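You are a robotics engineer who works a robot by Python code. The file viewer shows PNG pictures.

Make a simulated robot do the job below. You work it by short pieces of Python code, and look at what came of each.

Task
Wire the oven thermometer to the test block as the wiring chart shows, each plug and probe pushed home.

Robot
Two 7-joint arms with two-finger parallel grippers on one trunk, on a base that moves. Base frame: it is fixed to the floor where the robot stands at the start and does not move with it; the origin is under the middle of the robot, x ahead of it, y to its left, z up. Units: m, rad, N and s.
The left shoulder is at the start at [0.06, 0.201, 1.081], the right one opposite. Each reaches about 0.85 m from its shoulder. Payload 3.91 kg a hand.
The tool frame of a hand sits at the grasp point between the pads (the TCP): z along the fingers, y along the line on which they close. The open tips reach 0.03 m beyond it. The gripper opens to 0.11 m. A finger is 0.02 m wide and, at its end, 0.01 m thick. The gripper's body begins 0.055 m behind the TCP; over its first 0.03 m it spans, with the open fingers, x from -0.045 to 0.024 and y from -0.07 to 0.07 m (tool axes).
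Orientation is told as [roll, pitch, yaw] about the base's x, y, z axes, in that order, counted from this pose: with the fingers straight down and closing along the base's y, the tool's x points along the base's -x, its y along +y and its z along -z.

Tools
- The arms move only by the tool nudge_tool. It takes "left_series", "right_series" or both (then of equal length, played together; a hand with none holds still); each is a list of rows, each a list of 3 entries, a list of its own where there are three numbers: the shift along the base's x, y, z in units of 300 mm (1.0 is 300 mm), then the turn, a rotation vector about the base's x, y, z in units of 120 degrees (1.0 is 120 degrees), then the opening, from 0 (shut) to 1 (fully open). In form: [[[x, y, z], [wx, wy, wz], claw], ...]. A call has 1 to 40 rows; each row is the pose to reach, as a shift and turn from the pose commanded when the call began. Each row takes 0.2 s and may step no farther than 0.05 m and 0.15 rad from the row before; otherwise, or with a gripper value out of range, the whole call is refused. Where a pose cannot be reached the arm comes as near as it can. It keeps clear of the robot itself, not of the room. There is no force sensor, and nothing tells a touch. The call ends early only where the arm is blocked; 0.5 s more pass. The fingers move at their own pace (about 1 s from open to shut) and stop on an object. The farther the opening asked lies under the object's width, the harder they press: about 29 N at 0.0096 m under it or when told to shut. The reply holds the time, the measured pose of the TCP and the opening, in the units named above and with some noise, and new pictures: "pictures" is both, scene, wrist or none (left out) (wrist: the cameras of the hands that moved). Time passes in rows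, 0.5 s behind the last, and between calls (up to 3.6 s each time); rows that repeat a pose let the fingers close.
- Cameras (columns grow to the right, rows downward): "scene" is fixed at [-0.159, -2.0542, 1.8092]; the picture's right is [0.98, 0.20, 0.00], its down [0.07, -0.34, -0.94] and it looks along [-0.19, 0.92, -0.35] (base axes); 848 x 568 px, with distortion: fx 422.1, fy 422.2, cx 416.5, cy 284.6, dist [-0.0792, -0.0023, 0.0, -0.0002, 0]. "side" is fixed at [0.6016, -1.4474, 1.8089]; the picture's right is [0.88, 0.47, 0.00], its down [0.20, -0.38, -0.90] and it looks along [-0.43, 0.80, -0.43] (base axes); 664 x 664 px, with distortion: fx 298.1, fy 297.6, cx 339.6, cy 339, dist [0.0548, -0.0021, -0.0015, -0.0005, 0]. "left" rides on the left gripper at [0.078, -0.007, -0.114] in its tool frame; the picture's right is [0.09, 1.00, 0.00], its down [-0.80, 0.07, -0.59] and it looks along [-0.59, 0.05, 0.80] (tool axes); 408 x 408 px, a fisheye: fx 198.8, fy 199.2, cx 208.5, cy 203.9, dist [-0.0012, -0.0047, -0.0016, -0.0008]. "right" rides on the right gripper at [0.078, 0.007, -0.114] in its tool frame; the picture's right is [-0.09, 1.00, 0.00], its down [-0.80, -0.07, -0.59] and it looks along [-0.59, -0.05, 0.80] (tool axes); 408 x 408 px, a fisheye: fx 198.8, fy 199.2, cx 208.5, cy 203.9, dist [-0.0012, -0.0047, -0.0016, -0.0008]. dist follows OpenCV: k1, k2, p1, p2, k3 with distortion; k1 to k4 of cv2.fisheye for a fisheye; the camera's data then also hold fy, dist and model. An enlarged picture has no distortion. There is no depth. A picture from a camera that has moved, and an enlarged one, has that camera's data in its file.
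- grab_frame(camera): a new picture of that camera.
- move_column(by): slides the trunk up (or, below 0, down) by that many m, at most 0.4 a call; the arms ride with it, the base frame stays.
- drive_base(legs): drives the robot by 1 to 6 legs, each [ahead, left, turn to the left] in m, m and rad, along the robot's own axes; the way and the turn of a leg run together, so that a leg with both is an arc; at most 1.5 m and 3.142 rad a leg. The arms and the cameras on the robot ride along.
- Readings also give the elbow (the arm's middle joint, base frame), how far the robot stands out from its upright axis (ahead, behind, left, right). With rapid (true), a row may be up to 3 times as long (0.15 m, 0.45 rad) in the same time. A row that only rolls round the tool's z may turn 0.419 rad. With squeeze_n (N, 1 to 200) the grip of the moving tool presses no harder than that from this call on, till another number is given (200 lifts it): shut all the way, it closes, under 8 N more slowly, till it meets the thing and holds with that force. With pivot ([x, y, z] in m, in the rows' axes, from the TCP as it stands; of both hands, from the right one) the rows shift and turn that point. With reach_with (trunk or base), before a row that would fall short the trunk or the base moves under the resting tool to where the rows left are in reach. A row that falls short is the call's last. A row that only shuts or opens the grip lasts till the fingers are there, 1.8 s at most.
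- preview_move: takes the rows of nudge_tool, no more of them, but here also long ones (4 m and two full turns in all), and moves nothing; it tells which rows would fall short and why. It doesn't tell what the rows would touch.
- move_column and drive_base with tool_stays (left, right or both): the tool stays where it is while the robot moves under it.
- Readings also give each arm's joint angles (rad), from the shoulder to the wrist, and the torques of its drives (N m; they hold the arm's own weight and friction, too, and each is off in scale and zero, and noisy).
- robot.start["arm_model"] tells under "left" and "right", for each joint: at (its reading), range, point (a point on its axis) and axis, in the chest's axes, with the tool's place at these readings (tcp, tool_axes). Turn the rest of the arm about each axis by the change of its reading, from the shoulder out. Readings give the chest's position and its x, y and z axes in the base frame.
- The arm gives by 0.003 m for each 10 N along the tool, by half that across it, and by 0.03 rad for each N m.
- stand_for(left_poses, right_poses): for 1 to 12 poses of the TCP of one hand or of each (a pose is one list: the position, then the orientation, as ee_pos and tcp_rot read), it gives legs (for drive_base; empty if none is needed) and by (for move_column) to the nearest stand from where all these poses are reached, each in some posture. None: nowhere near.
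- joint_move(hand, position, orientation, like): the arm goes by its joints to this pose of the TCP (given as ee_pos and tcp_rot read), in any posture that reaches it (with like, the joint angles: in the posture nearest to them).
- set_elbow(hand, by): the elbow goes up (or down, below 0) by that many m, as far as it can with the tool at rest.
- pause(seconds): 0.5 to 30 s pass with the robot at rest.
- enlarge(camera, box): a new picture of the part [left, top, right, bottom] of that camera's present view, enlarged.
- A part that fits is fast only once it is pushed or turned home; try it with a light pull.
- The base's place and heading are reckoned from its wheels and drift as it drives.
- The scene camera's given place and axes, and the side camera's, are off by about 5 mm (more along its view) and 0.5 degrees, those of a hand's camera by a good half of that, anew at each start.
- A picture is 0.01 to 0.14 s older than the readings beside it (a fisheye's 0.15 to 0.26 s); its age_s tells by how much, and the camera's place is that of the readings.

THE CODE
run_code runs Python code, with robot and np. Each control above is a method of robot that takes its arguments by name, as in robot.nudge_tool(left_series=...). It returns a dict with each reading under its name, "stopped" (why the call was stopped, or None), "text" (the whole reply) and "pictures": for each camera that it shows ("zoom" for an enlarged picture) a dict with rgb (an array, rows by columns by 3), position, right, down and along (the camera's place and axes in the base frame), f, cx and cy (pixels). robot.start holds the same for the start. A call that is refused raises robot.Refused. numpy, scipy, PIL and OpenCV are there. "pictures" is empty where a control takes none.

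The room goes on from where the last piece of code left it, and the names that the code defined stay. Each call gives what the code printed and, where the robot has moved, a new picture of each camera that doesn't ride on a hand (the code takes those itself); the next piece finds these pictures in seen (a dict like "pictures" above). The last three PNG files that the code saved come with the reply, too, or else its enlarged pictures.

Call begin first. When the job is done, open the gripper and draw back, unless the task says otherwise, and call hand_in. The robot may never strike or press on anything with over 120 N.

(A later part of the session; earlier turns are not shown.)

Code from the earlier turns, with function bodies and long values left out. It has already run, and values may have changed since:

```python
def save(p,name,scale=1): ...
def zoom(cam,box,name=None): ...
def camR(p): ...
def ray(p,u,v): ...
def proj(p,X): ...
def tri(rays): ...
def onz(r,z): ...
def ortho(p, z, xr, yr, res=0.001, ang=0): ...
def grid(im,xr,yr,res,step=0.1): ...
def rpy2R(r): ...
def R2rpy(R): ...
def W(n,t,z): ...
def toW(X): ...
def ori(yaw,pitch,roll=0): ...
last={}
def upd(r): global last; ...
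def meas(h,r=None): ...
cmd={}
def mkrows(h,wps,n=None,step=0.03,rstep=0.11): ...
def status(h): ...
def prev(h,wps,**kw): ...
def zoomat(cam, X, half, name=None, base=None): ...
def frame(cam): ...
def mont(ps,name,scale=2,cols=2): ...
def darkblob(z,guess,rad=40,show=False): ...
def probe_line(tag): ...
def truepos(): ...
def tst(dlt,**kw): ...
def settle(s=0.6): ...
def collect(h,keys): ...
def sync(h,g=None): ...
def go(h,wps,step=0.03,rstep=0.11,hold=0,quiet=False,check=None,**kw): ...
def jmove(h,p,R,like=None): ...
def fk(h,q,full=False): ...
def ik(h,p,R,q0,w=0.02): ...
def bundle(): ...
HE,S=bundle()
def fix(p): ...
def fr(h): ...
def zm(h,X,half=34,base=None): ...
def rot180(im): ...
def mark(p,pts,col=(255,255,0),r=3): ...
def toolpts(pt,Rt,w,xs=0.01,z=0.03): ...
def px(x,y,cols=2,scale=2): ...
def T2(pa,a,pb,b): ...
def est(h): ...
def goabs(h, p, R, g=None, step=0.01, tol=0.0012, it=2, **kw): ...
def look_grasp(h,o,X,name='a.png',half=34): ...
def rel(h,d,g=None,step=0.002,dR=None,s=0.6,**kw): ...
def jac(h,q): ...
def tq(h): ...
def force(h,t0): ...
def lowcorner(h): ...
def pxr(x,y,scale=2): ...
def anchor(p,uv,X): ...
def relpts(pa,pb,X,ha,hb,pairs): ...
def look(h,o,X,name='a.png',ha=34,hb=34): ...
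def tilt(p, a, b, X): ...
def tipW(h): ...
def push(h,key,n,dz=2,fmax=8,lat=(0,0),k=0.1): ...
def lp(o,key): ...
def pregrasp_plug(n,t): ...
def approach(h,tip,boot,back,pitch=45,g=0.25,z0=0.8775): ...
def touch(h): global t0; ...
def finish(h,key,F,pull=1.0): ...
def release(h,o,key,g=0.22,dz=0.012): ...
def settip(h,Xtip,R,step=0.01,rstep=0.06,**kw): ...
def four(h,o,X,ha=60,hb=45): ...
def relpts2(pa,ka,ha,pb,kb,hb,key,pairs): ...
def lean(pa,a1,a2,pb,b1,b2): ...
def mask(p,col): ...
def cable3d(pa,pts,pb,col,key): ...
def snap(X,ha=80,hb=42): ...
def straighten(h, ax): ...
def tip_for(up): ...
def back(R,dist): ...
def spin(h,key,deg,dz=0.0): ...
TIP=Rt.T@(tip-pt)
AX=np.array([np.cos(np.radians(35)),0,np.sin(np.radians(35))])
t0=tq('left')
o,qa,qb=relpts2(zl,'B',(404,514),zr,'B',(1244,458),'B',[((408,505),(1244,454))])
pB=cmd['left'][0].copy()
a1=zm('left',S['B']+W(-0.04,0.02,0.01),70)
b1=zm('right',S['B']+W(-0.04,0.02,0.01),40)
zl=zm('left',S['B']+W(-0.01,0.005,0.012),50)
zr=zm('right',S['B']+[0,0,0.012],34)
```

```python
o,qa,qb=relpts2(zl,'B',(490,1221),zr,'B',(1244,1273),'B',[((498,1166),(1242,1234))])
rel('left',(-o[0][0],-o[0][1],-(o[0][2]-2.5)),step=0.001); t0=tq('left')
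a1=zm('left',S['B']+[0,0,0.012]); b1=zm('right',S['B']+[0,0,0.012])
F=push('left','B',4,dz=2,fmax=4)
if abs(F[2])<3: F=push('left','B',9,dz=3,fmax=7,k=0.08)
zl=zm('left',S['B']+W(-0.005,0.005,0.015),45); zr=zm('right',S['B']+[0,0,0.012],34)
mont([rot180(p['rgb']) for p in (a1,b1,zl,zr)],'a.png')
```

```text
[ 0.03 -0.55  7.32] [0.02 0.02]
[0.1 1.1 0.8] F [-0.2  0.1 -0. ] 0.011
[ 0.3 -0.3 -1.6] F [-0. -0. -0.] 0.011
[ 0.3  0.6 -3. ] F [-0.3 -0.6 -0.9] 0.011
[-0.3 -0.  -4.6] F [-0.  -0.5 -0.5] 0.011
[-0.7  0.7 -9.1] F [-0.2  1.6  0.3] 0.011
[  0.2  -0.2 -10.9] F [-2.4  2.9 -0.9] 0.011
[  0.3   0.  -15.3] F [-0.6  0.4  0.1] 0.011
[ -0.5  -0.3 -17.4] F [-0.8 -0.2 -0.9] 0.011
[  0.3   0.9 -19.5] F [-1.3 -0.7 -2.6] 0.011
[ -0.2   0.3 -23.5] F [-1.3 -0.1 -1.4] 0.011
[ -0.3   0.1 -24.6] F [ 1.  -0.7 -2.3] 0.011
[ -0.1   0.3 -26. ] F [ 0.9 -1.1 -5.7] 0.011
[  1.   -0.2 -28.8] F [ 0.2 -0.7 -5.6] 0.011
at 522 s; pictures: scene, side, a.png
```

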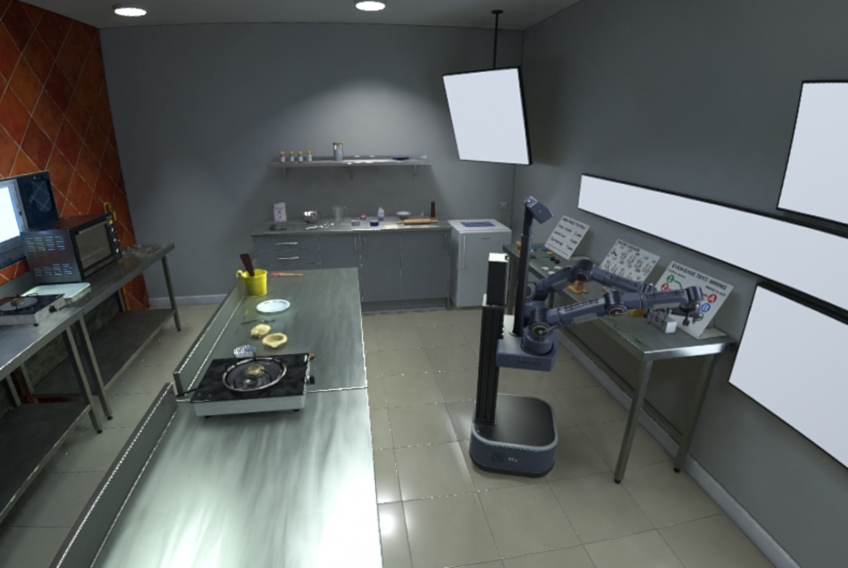

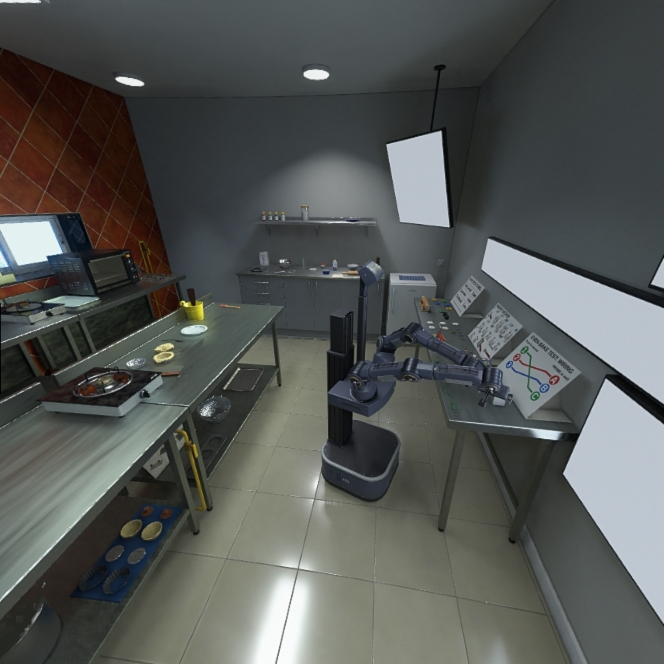

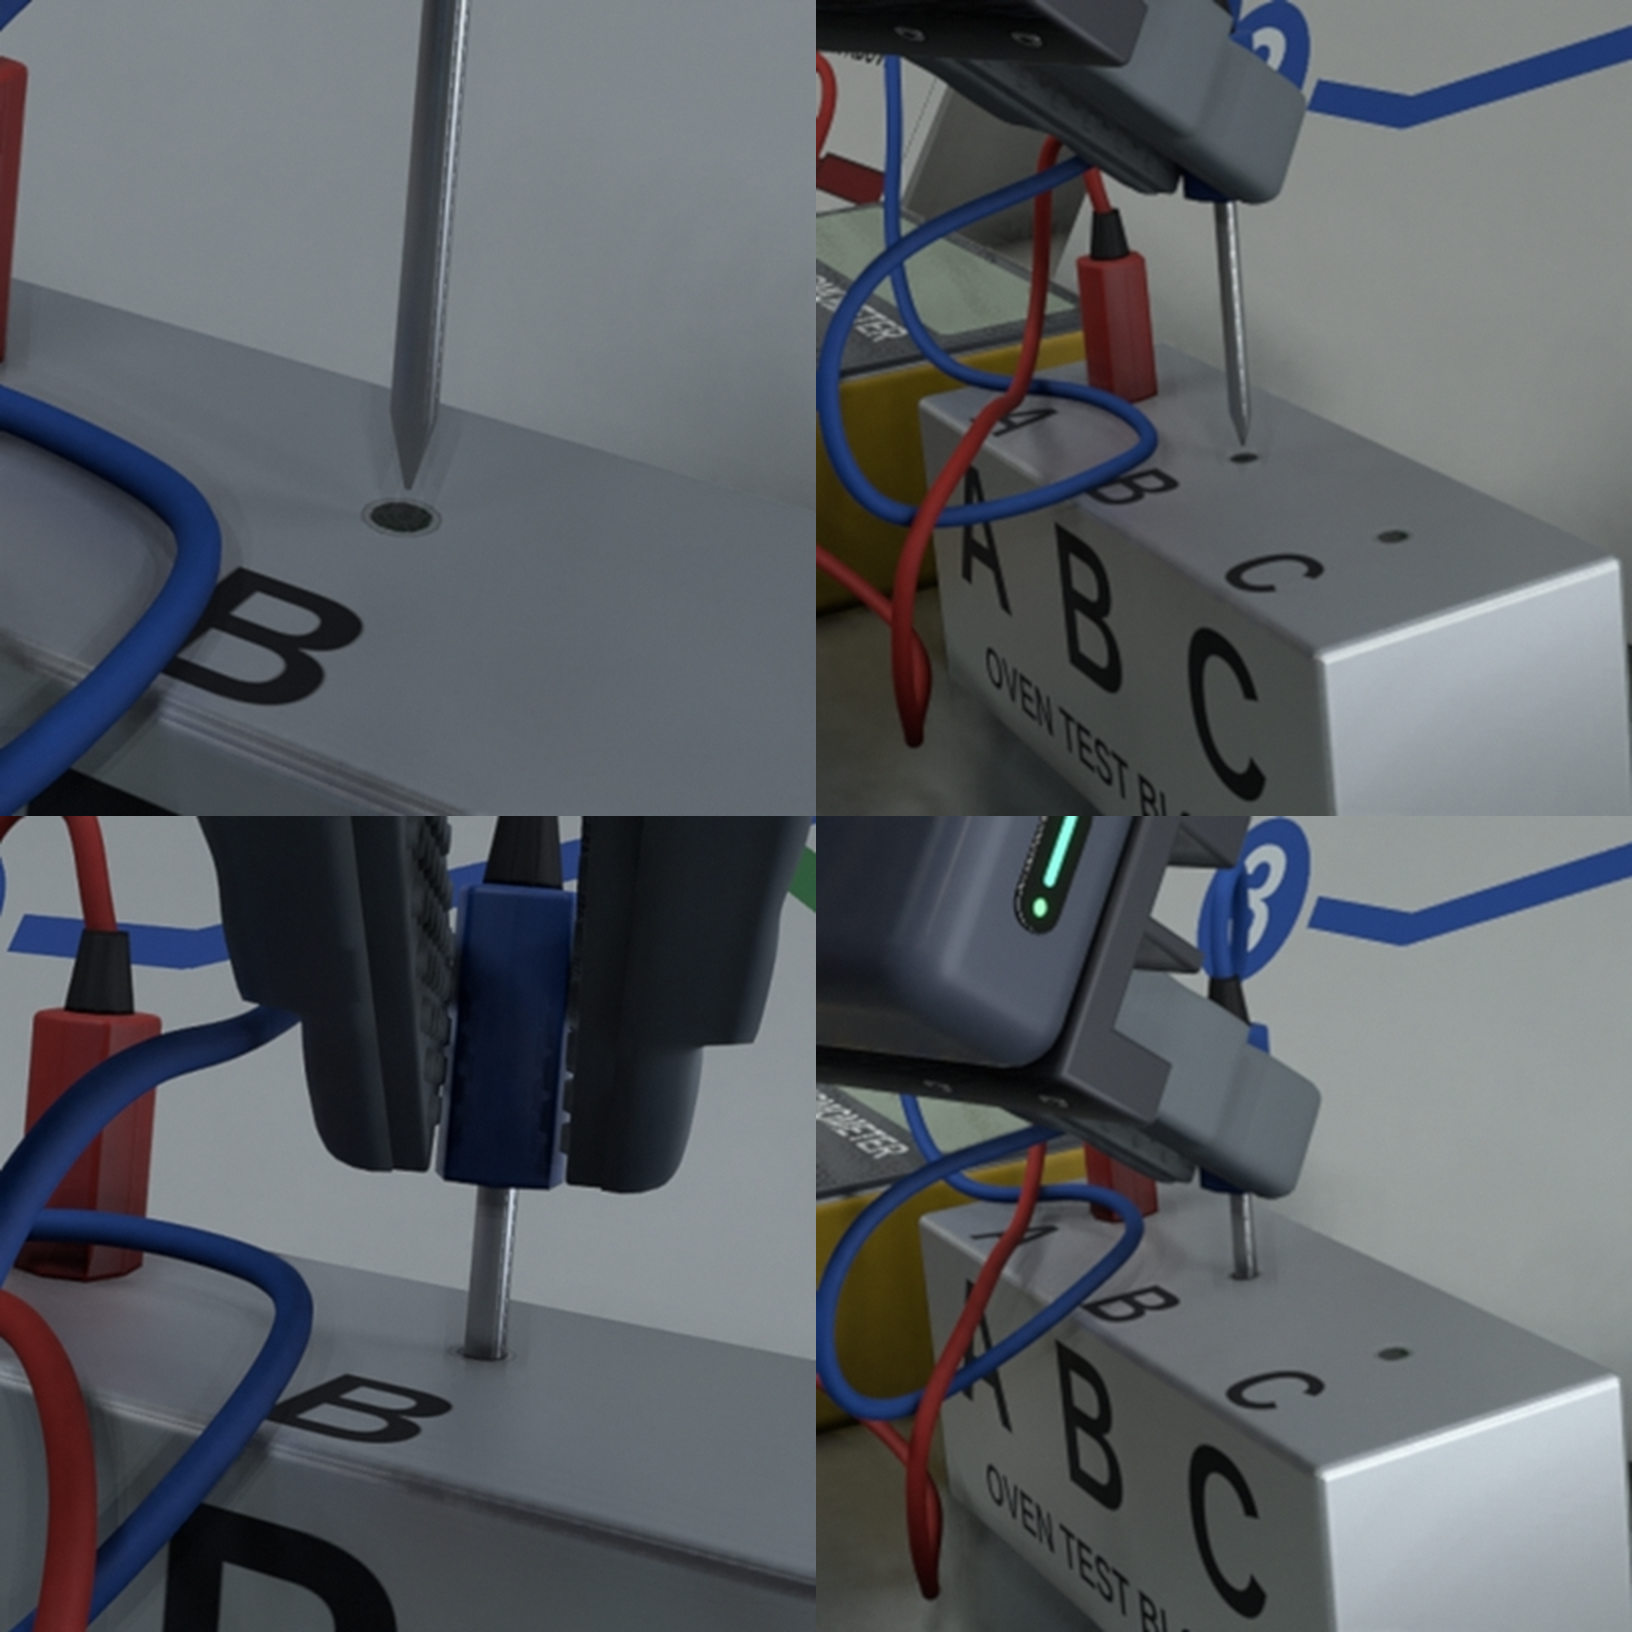

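```python
F=push('left','B',3,dz=2.2,fmax=10,k=0.08)
rel('left',(0,0,2.5),step=0.001); print(force('left',t0))
rel('left',(0,0,0),g=0.16,hold=2); z_a=tipW('left')[2]
rel('left',(0,0,6),step=0.0015); z_b=tipW('left')[2]; TIP=TIP+AX*(z_b-z_a); print('shift',z_b-z_a)
t0=tq('left')
rel('left',(0,0,0),g=0.0,hold=3); print('shut',force('left',t0),last['left_grip_width'])
F=push('left','B',14,dz=1.8,fmax=15,k=0.08)
zl=zm('left',S['B']+W(0,0.0,0.012),36); zr=zm('right',S['B']+W(0,0.005,0.015),34)
mont([rot180(p['rgb']) for p in (zl,zr)],'a.png')
```

```text
[  0.4   0.2 -31.7] F [-0.7  1.1 -5.3] 0.011
[  0.   -0.8 -33. ] F [-0.5  1.3 -5.4] 0.011
[ -0.1   0.4 -34.7] F [-0.   1.1 -5.4] 0.011
[ 1.1 -0.2 -2.3]
shift 0.004876564749550671
shut [ 0.  -0.4  0.1] 0.0112
[ -0.8   0.  -35.8] F [ 2.6 -1.5 -2.1] 0.0112
[ -0.2  -0.3 -35.2] F [ 1.4 -1.  -5.1] 0.0112
[  0.2   0.2 -37.5] F [ 1.3 -1.1 -5.1] 0.0112
[ -0.7   0.9 -38.9] F [ 0.8 -0.8 -5.2] 0.0112
[  0.    0.8 -41.4] F [ 0.5 -0.6 -5.1] 0.0112
[  0.1   0.2 -43.3] F [ 1.   0.2 -4.9] 0.0112
[  0.1   1.2 -45.5] F [ 1.3  0.3 -4.9] 0.0112
[  0.5   0.6 -45.7] F [-1.4  0.7 -5.9] 0.0112
[  0.5   0.6 -45.7] F [ 0.7  0.1 -7.9] 0.0112
[  0.7   0.3 -45.3] F [  0.1  -0.3 -11.2] 0.0112
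[  1.1   0.7 -46.1] F [ -2.5   1.5 -13.9] 0.0112
[  1.   -0.1 -45.3] F [ -2.2  -0.1 -17.6] 0.0112
at 546 s; pictures: scene, side, a.png
```

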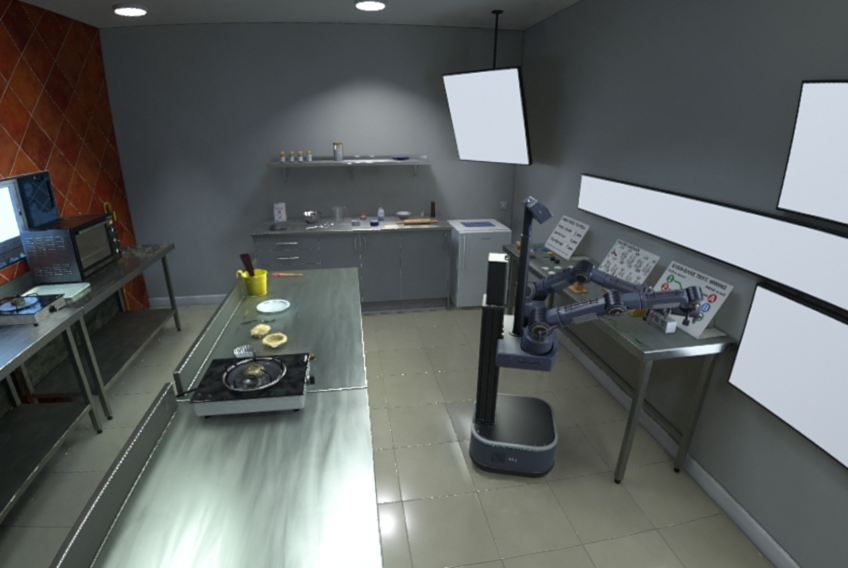

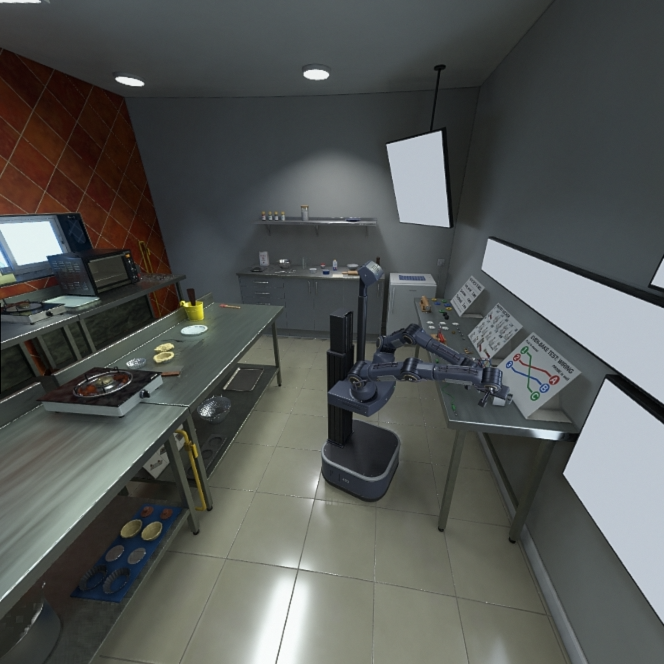

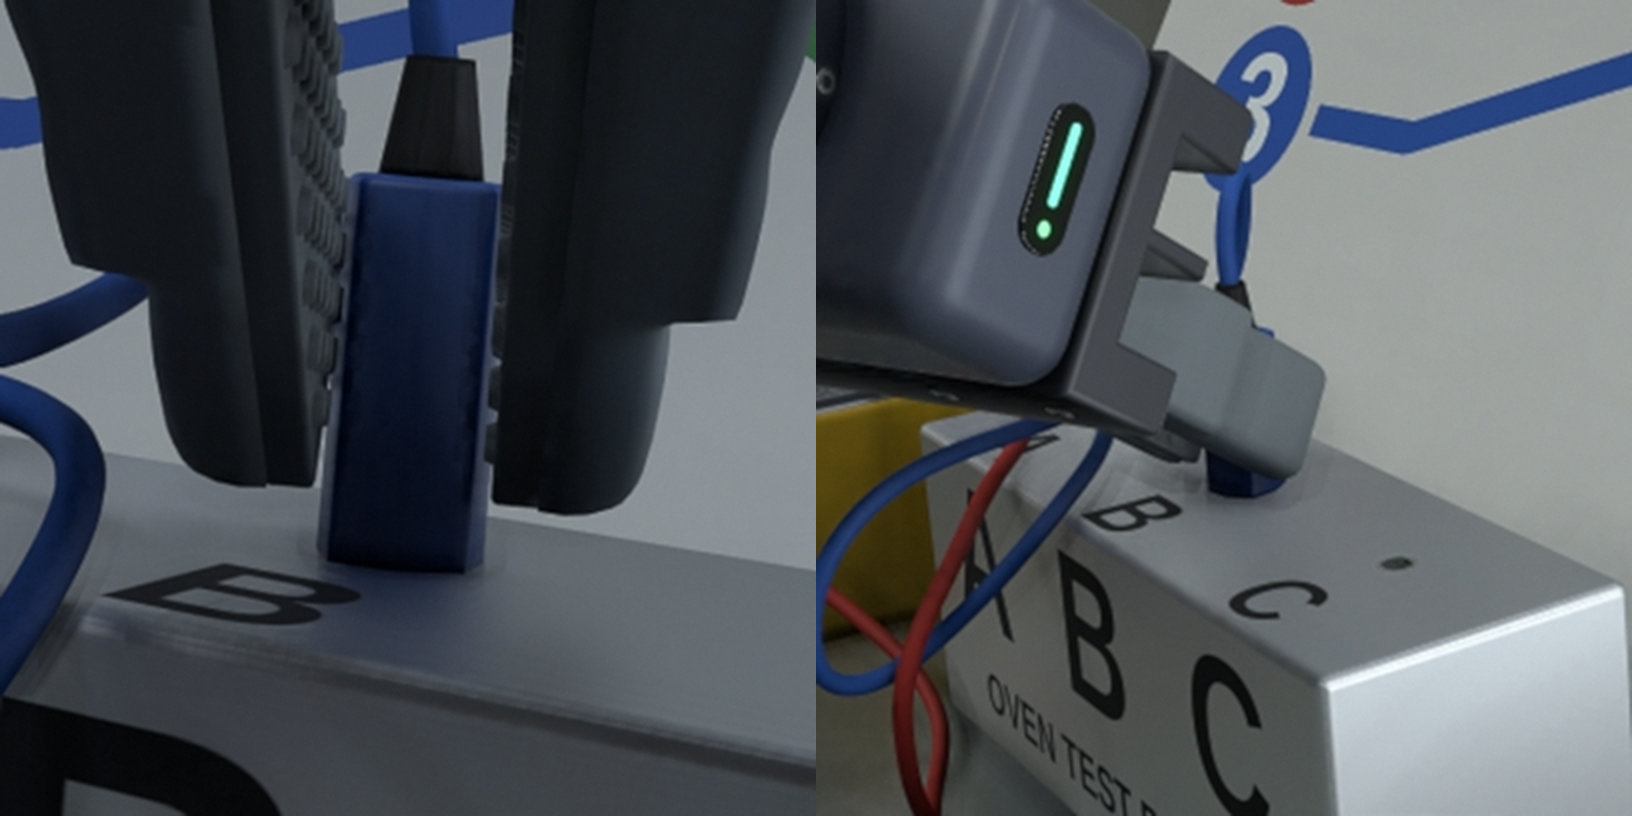

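```python
finish('left','B',F,pull=0.8)
rel('left',(0,0,0),g=0.2,hold=2); print(force('left',t0))
dv=toW(cmd['left'][1][:,2]); rel('left',tuple(-dv*35),step=0.005)
a=zm('left',S['B']+W(0,0.015,0.012),42); b=zm('right',S['B']+[0,0,0.012])
rel('left',(-45,-5,65),step=0.01)
f=fr('left'); g=fr('right')
mont([rot180(p['rgb']) for p in (f,g,a,b)],'a.png')
```

```text
up [  1.1   0.5 -45.3] [ -0.3  -1.5 -11.1]
up [ -0.    0.2 -45.6] [ 0.5 -1.3 -7.8]
up [  0.5   0.4 -45.1] [-1.8 -0.5 -4.3]
up [  0.4   0.4 -45.1] [-1.1 -0.6 -2.9]
up [  0.6   0.4 -45.8] [-0.9 -0.5 -3. ]
up [  0.7   0.5 -44.8] [-0.3 -0.4  0.9]
[  0.3   0.5 -45. ] [ 0.4 -1.3 -8.1]
[  0.2   0.  -46.1] [ 0.8 -1.  -4.7]
[-0.9  0.3  0.3]
at 563 s; pictures: scene, side, a.png
```

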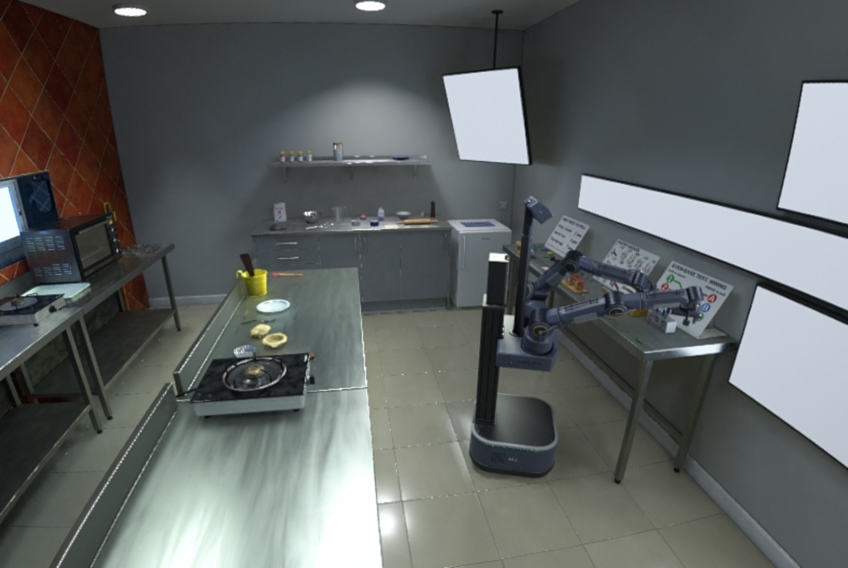

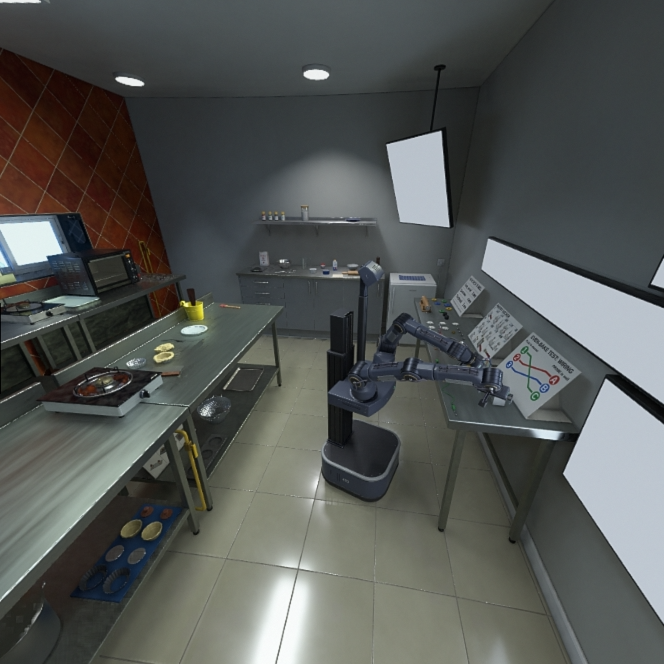

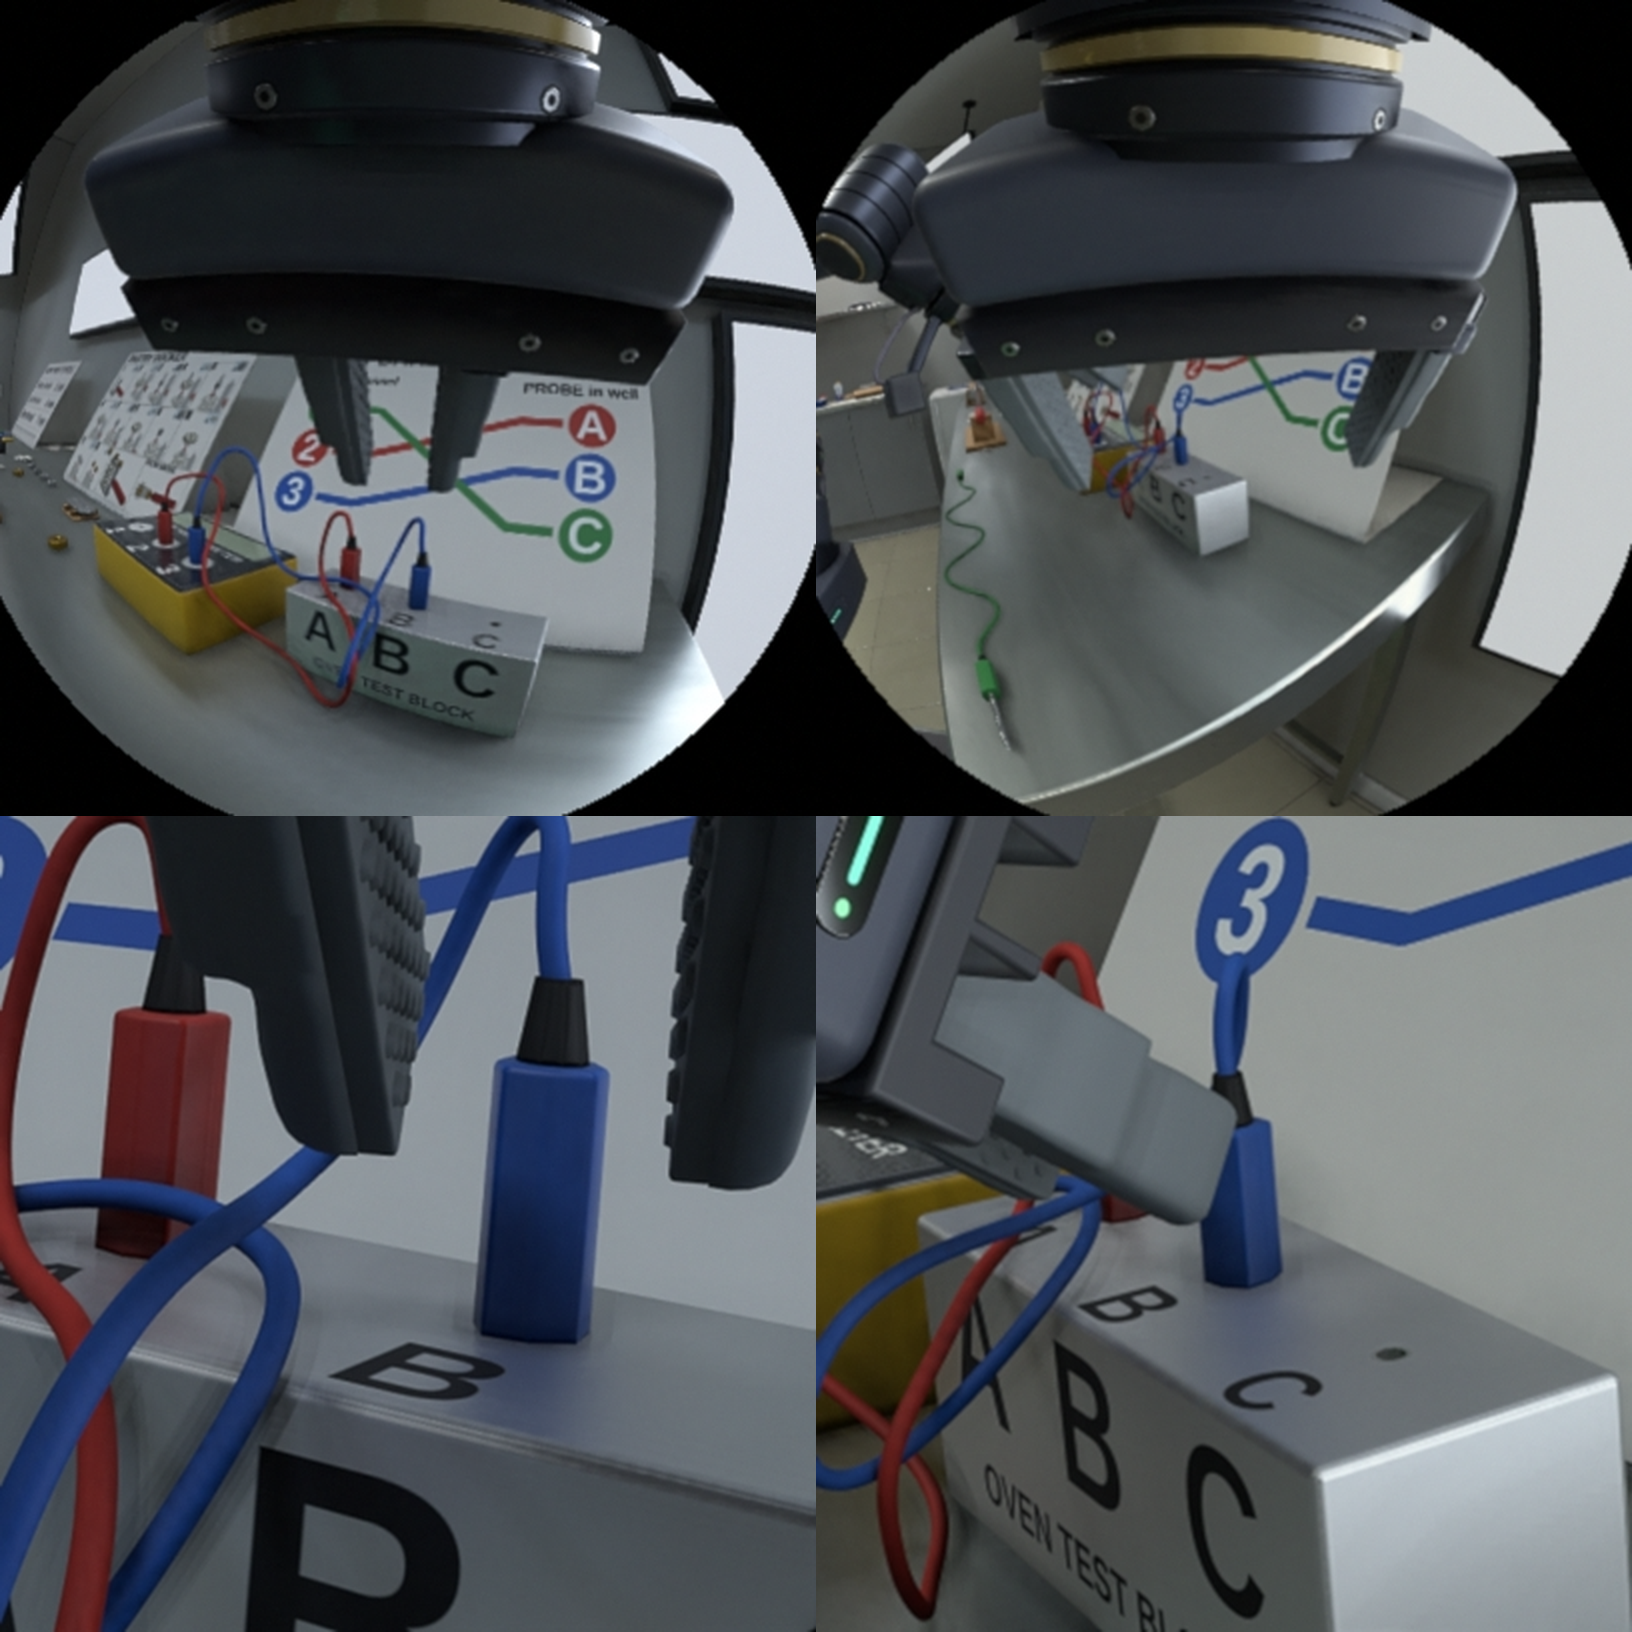

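```python
go('right',[(W(0.50,-0.45,1.06),ori(55,-35),1.0),(W(0.40,-0.45,1.0),ori(55,-30),1.0)])
go('left',[(W(0.52,-0.16,1.05),ori(50,0),0.3),(W(0.48,-0.21,1.02),ori(90,45),0.3),(W(0.474,-0.255,0.95),ori(92,45),0.3)],step=0.025,hold=1); settle()
X=W(0.475,-0.305,0.877)
zl=zm('left',X,46); zr=zm('right',X,44)
mont([zl,zr],'a.png')
```

```text
right W [ 0.4007 -0.4528  1.0008] err mm [ 0.6842 -2.8489  0.8   ] rot err [ 0.0006 -0.0015 -0.0054] grip 0.1098 q [ 0.36  0.38  0.09  1.3   0.16  1.34 -1.57]
left W [ 0.4757 -0.2569  0.9514] err mm [ 1.729  -1.8933  1.4   ] rot err [ 0.0053  0.0016 -0.0041] grip 0.0329 q [-0.71  0.74 -0.38  1.5   0.84  0.7   1.72]
at 572 s; pictures: scene, side, a.png
```

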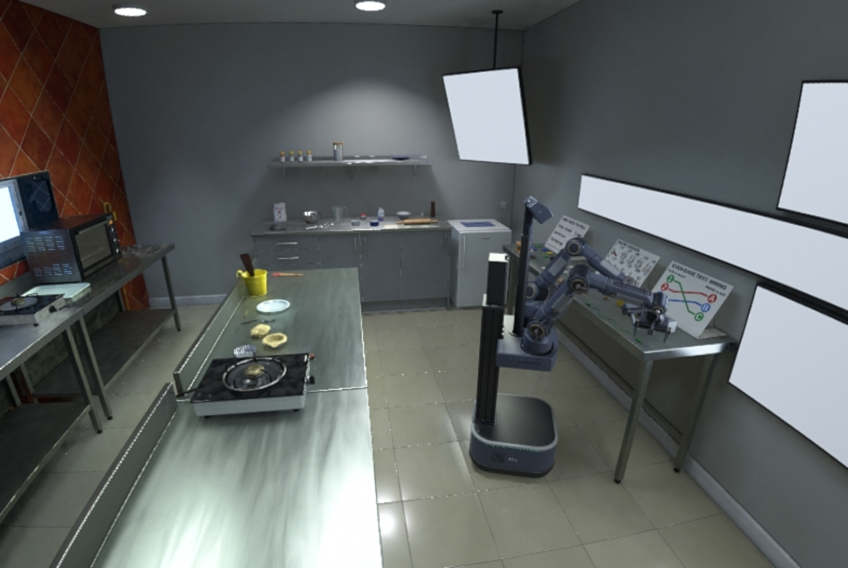

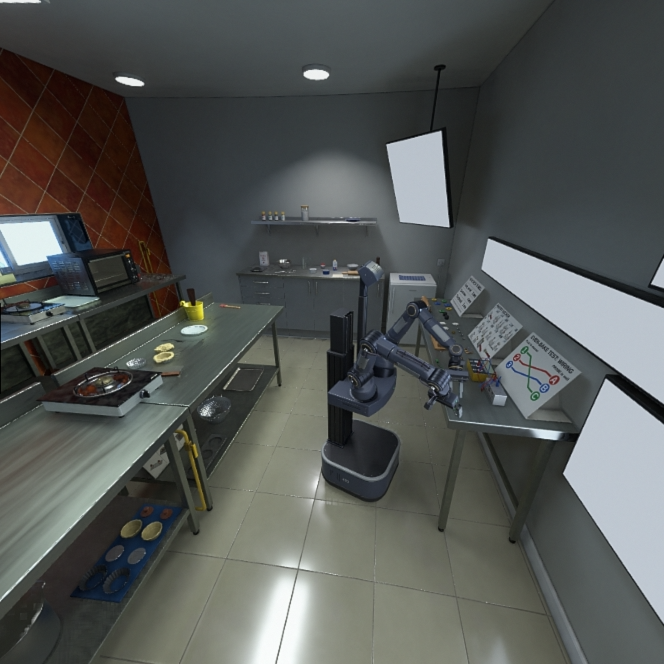

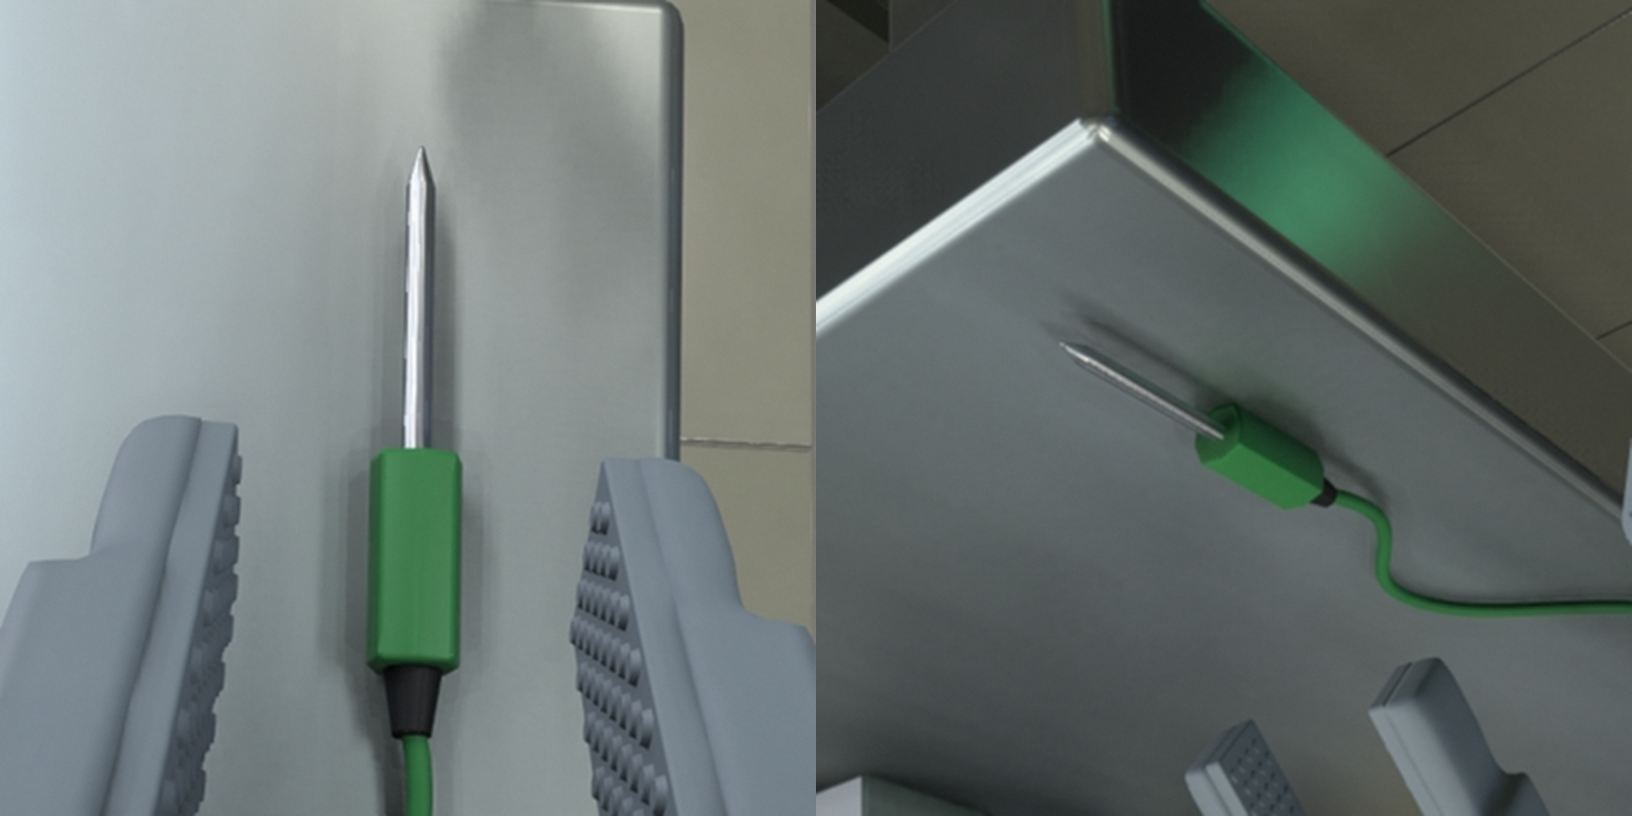

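```python
tip=T2(zl,(423,146),zr,(1061,343))
tipr=onz(ray(zl,*px(423,146)),0.8765); bootr=onz(ray(zl,*px(412,736)),0.8765); print(toW(tipr),toW(bootr))
c,d=approach('left',tipr,bootr,0.0645,pitch=45,g=0.25)
touch('left')
X=c+d*0.024; X[2]=0.877
a0=zm('left',X,50); b0=zm('right',X)
rel('left',(0,0,0),g=0.0,hold=3); print(last['left_grip_width'],force('left',t0))
rel('left',(0,0,15),step=0.004); print(last['left_grip_width'])
a2=zm('left',X+[0,0,0.015],50); b2=zm('right',X+[0,0,0.015])
mont([a0,b0,a2,b2],'a.png')
```

```text
[ 0.4778 -0.3473  0.8764] [0.2103 0.2103]
[ 0.4776 -0.3471  0.8765] [ 0.471  -0.2651  0.8765]
yaw 94.58929686647986
left at [ 0.4722 -0.2678  0.9139] err mm [ 0.8  2.2 -0.7] rot [0.002 0.    0.004] grip 0.027
left at [ 0.4707 -0.2701  0.904 ] err mm [-0.7 -0.1 -0.6] rot [0.001 0.    0.004] grip 0.027
[ 0.4721 -0.2819  0.874 ] [ 0.  -0.1 -0.1]
[ 0.4725 -0.2812  0.8725] [ 0.  -0.3  0.1]
[ 0.4716 -0.282   0.8705] [-0.2  0.1 -0.5]
[ 0.4716 -0.282   0.8705] [-1.4  1.1 -1.8]
[ 0.4721 -0.2827  0.8709] [-0.  -0.2 -0. ]
0.0112 [-0.2 -0.  -0. ]
0.0112
at 586 s; pictures: scene, side, a.png
```

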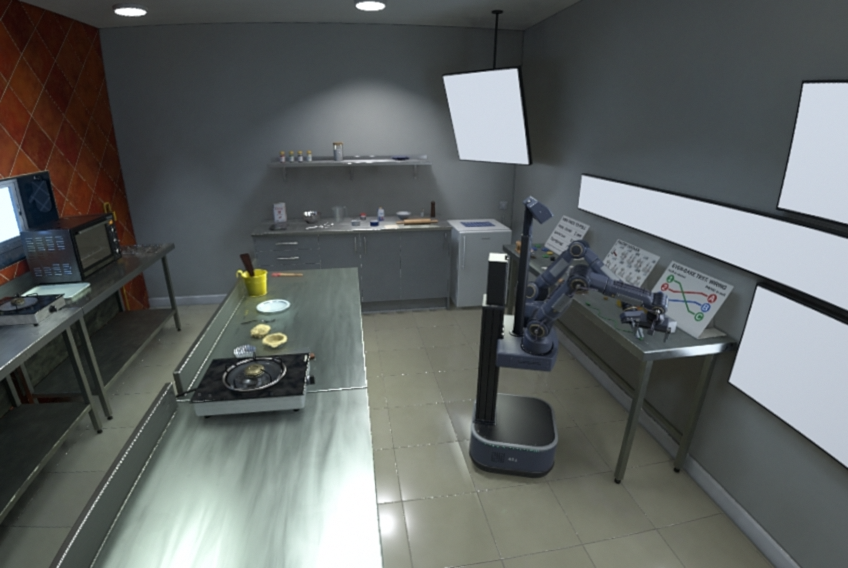

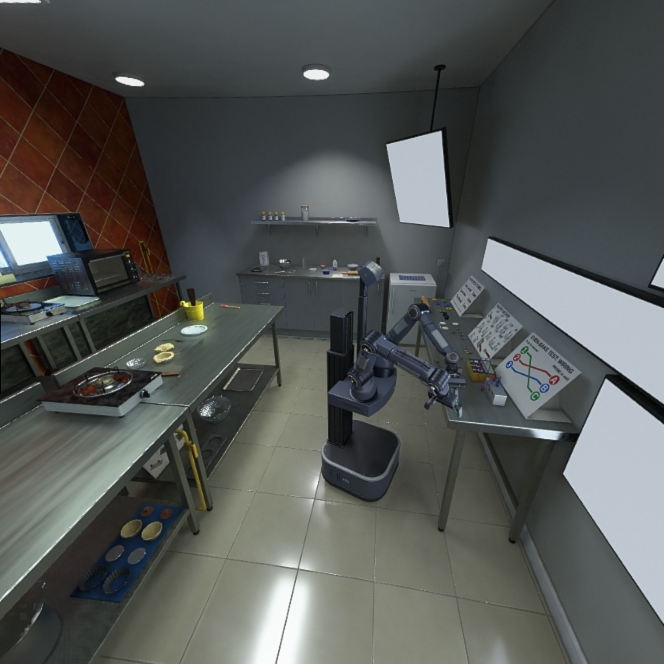

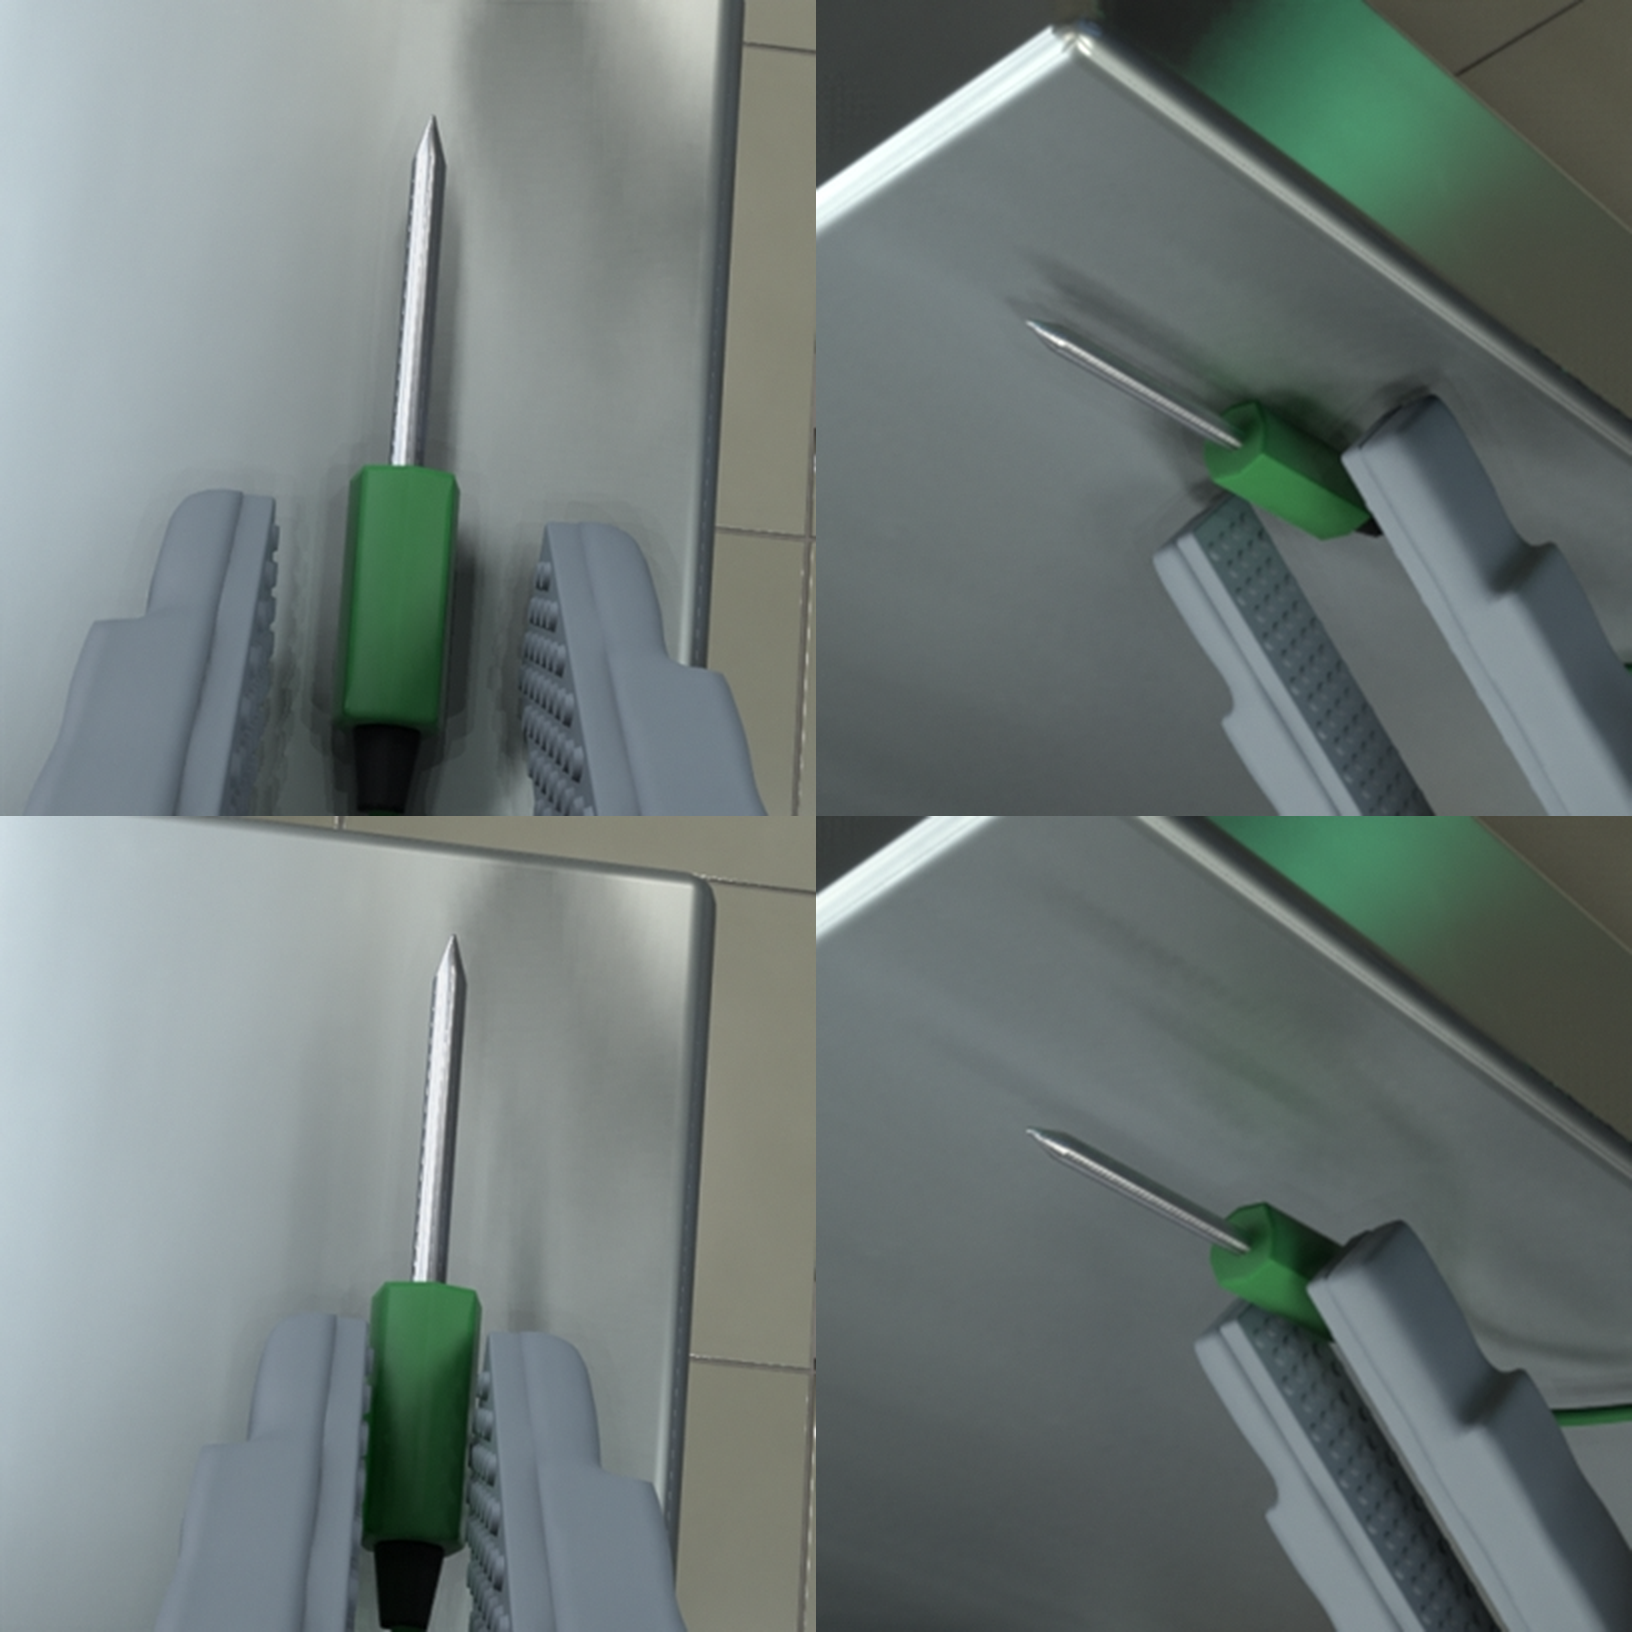

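```python
pt,Rt=a2['tcp']
tip=T2(a2,(454,934),b2,(1026,1130)); TIP=Rt.T@(tip-pt); print('tip in tool',TIP)
AX=np.array([1,0,1])/np.sqrt(2)
Rc=ori(12,-45)
go('left',[(W(0.52,-0.255,0.95),None,None),(W(0.545,-0.235,0.99),None,None),(W(0.61,-0.21,1.035),Rc,None)],step=0.015,rstep=0.08)
settip('left',S['C']+W(0.0,0.0,0.012),Rc)
go('right',[(W(0.50,-0.44,1.04),ori(56,-38),1.0),(W(0.58,-0.39,1.035),ori(58,-42),1.0)],hold=1); settle()
f=fr('left'); g=fr('right')
zl=zm('left',S['C']+[0,0,0.028],50); zr=zm('right',S['C']+[0,0,0.028],34)
mont([rot180(p['rgb']) for p in (f,g,zl,zr)],'a.png')
```

```text
[ 0.4761 -0.3478  0.892 ] [0.4819 0.4819]
tip in tool [0.0397 0.0001 0.0708]
left W [ 0.6101 -0.2109  1.0336] err mm [ 0.1348 -0.8714 -1.4   ] rot err [ 0.0066 -0.0003 -0.001 ] grip 0.0112 q [-0.98  1.09 -0.85  0.89 -0.26  1.07  1.06]
left W [ 0.6736 -0.1875  1.0238] err mm [0.8655 1.4992 2.1253] rot err [ 0.003   0.0031 -0.0029] grip 0.0112 q [-0.81  1.14 -0.82  0.73 -0.23  1.07  0.98]
right W [ 0.5822 -0.3876  1.0329] err mm [ 2.1869  2.388  -2.1   ] rot err [ 0.0066  0.0011 -0.0032] grip 0.1098 q [ 0.14  0.89  0.18  0.52  0.23  1.55 -1.35]
at 598 s; pictures: scene, side, a.png
```

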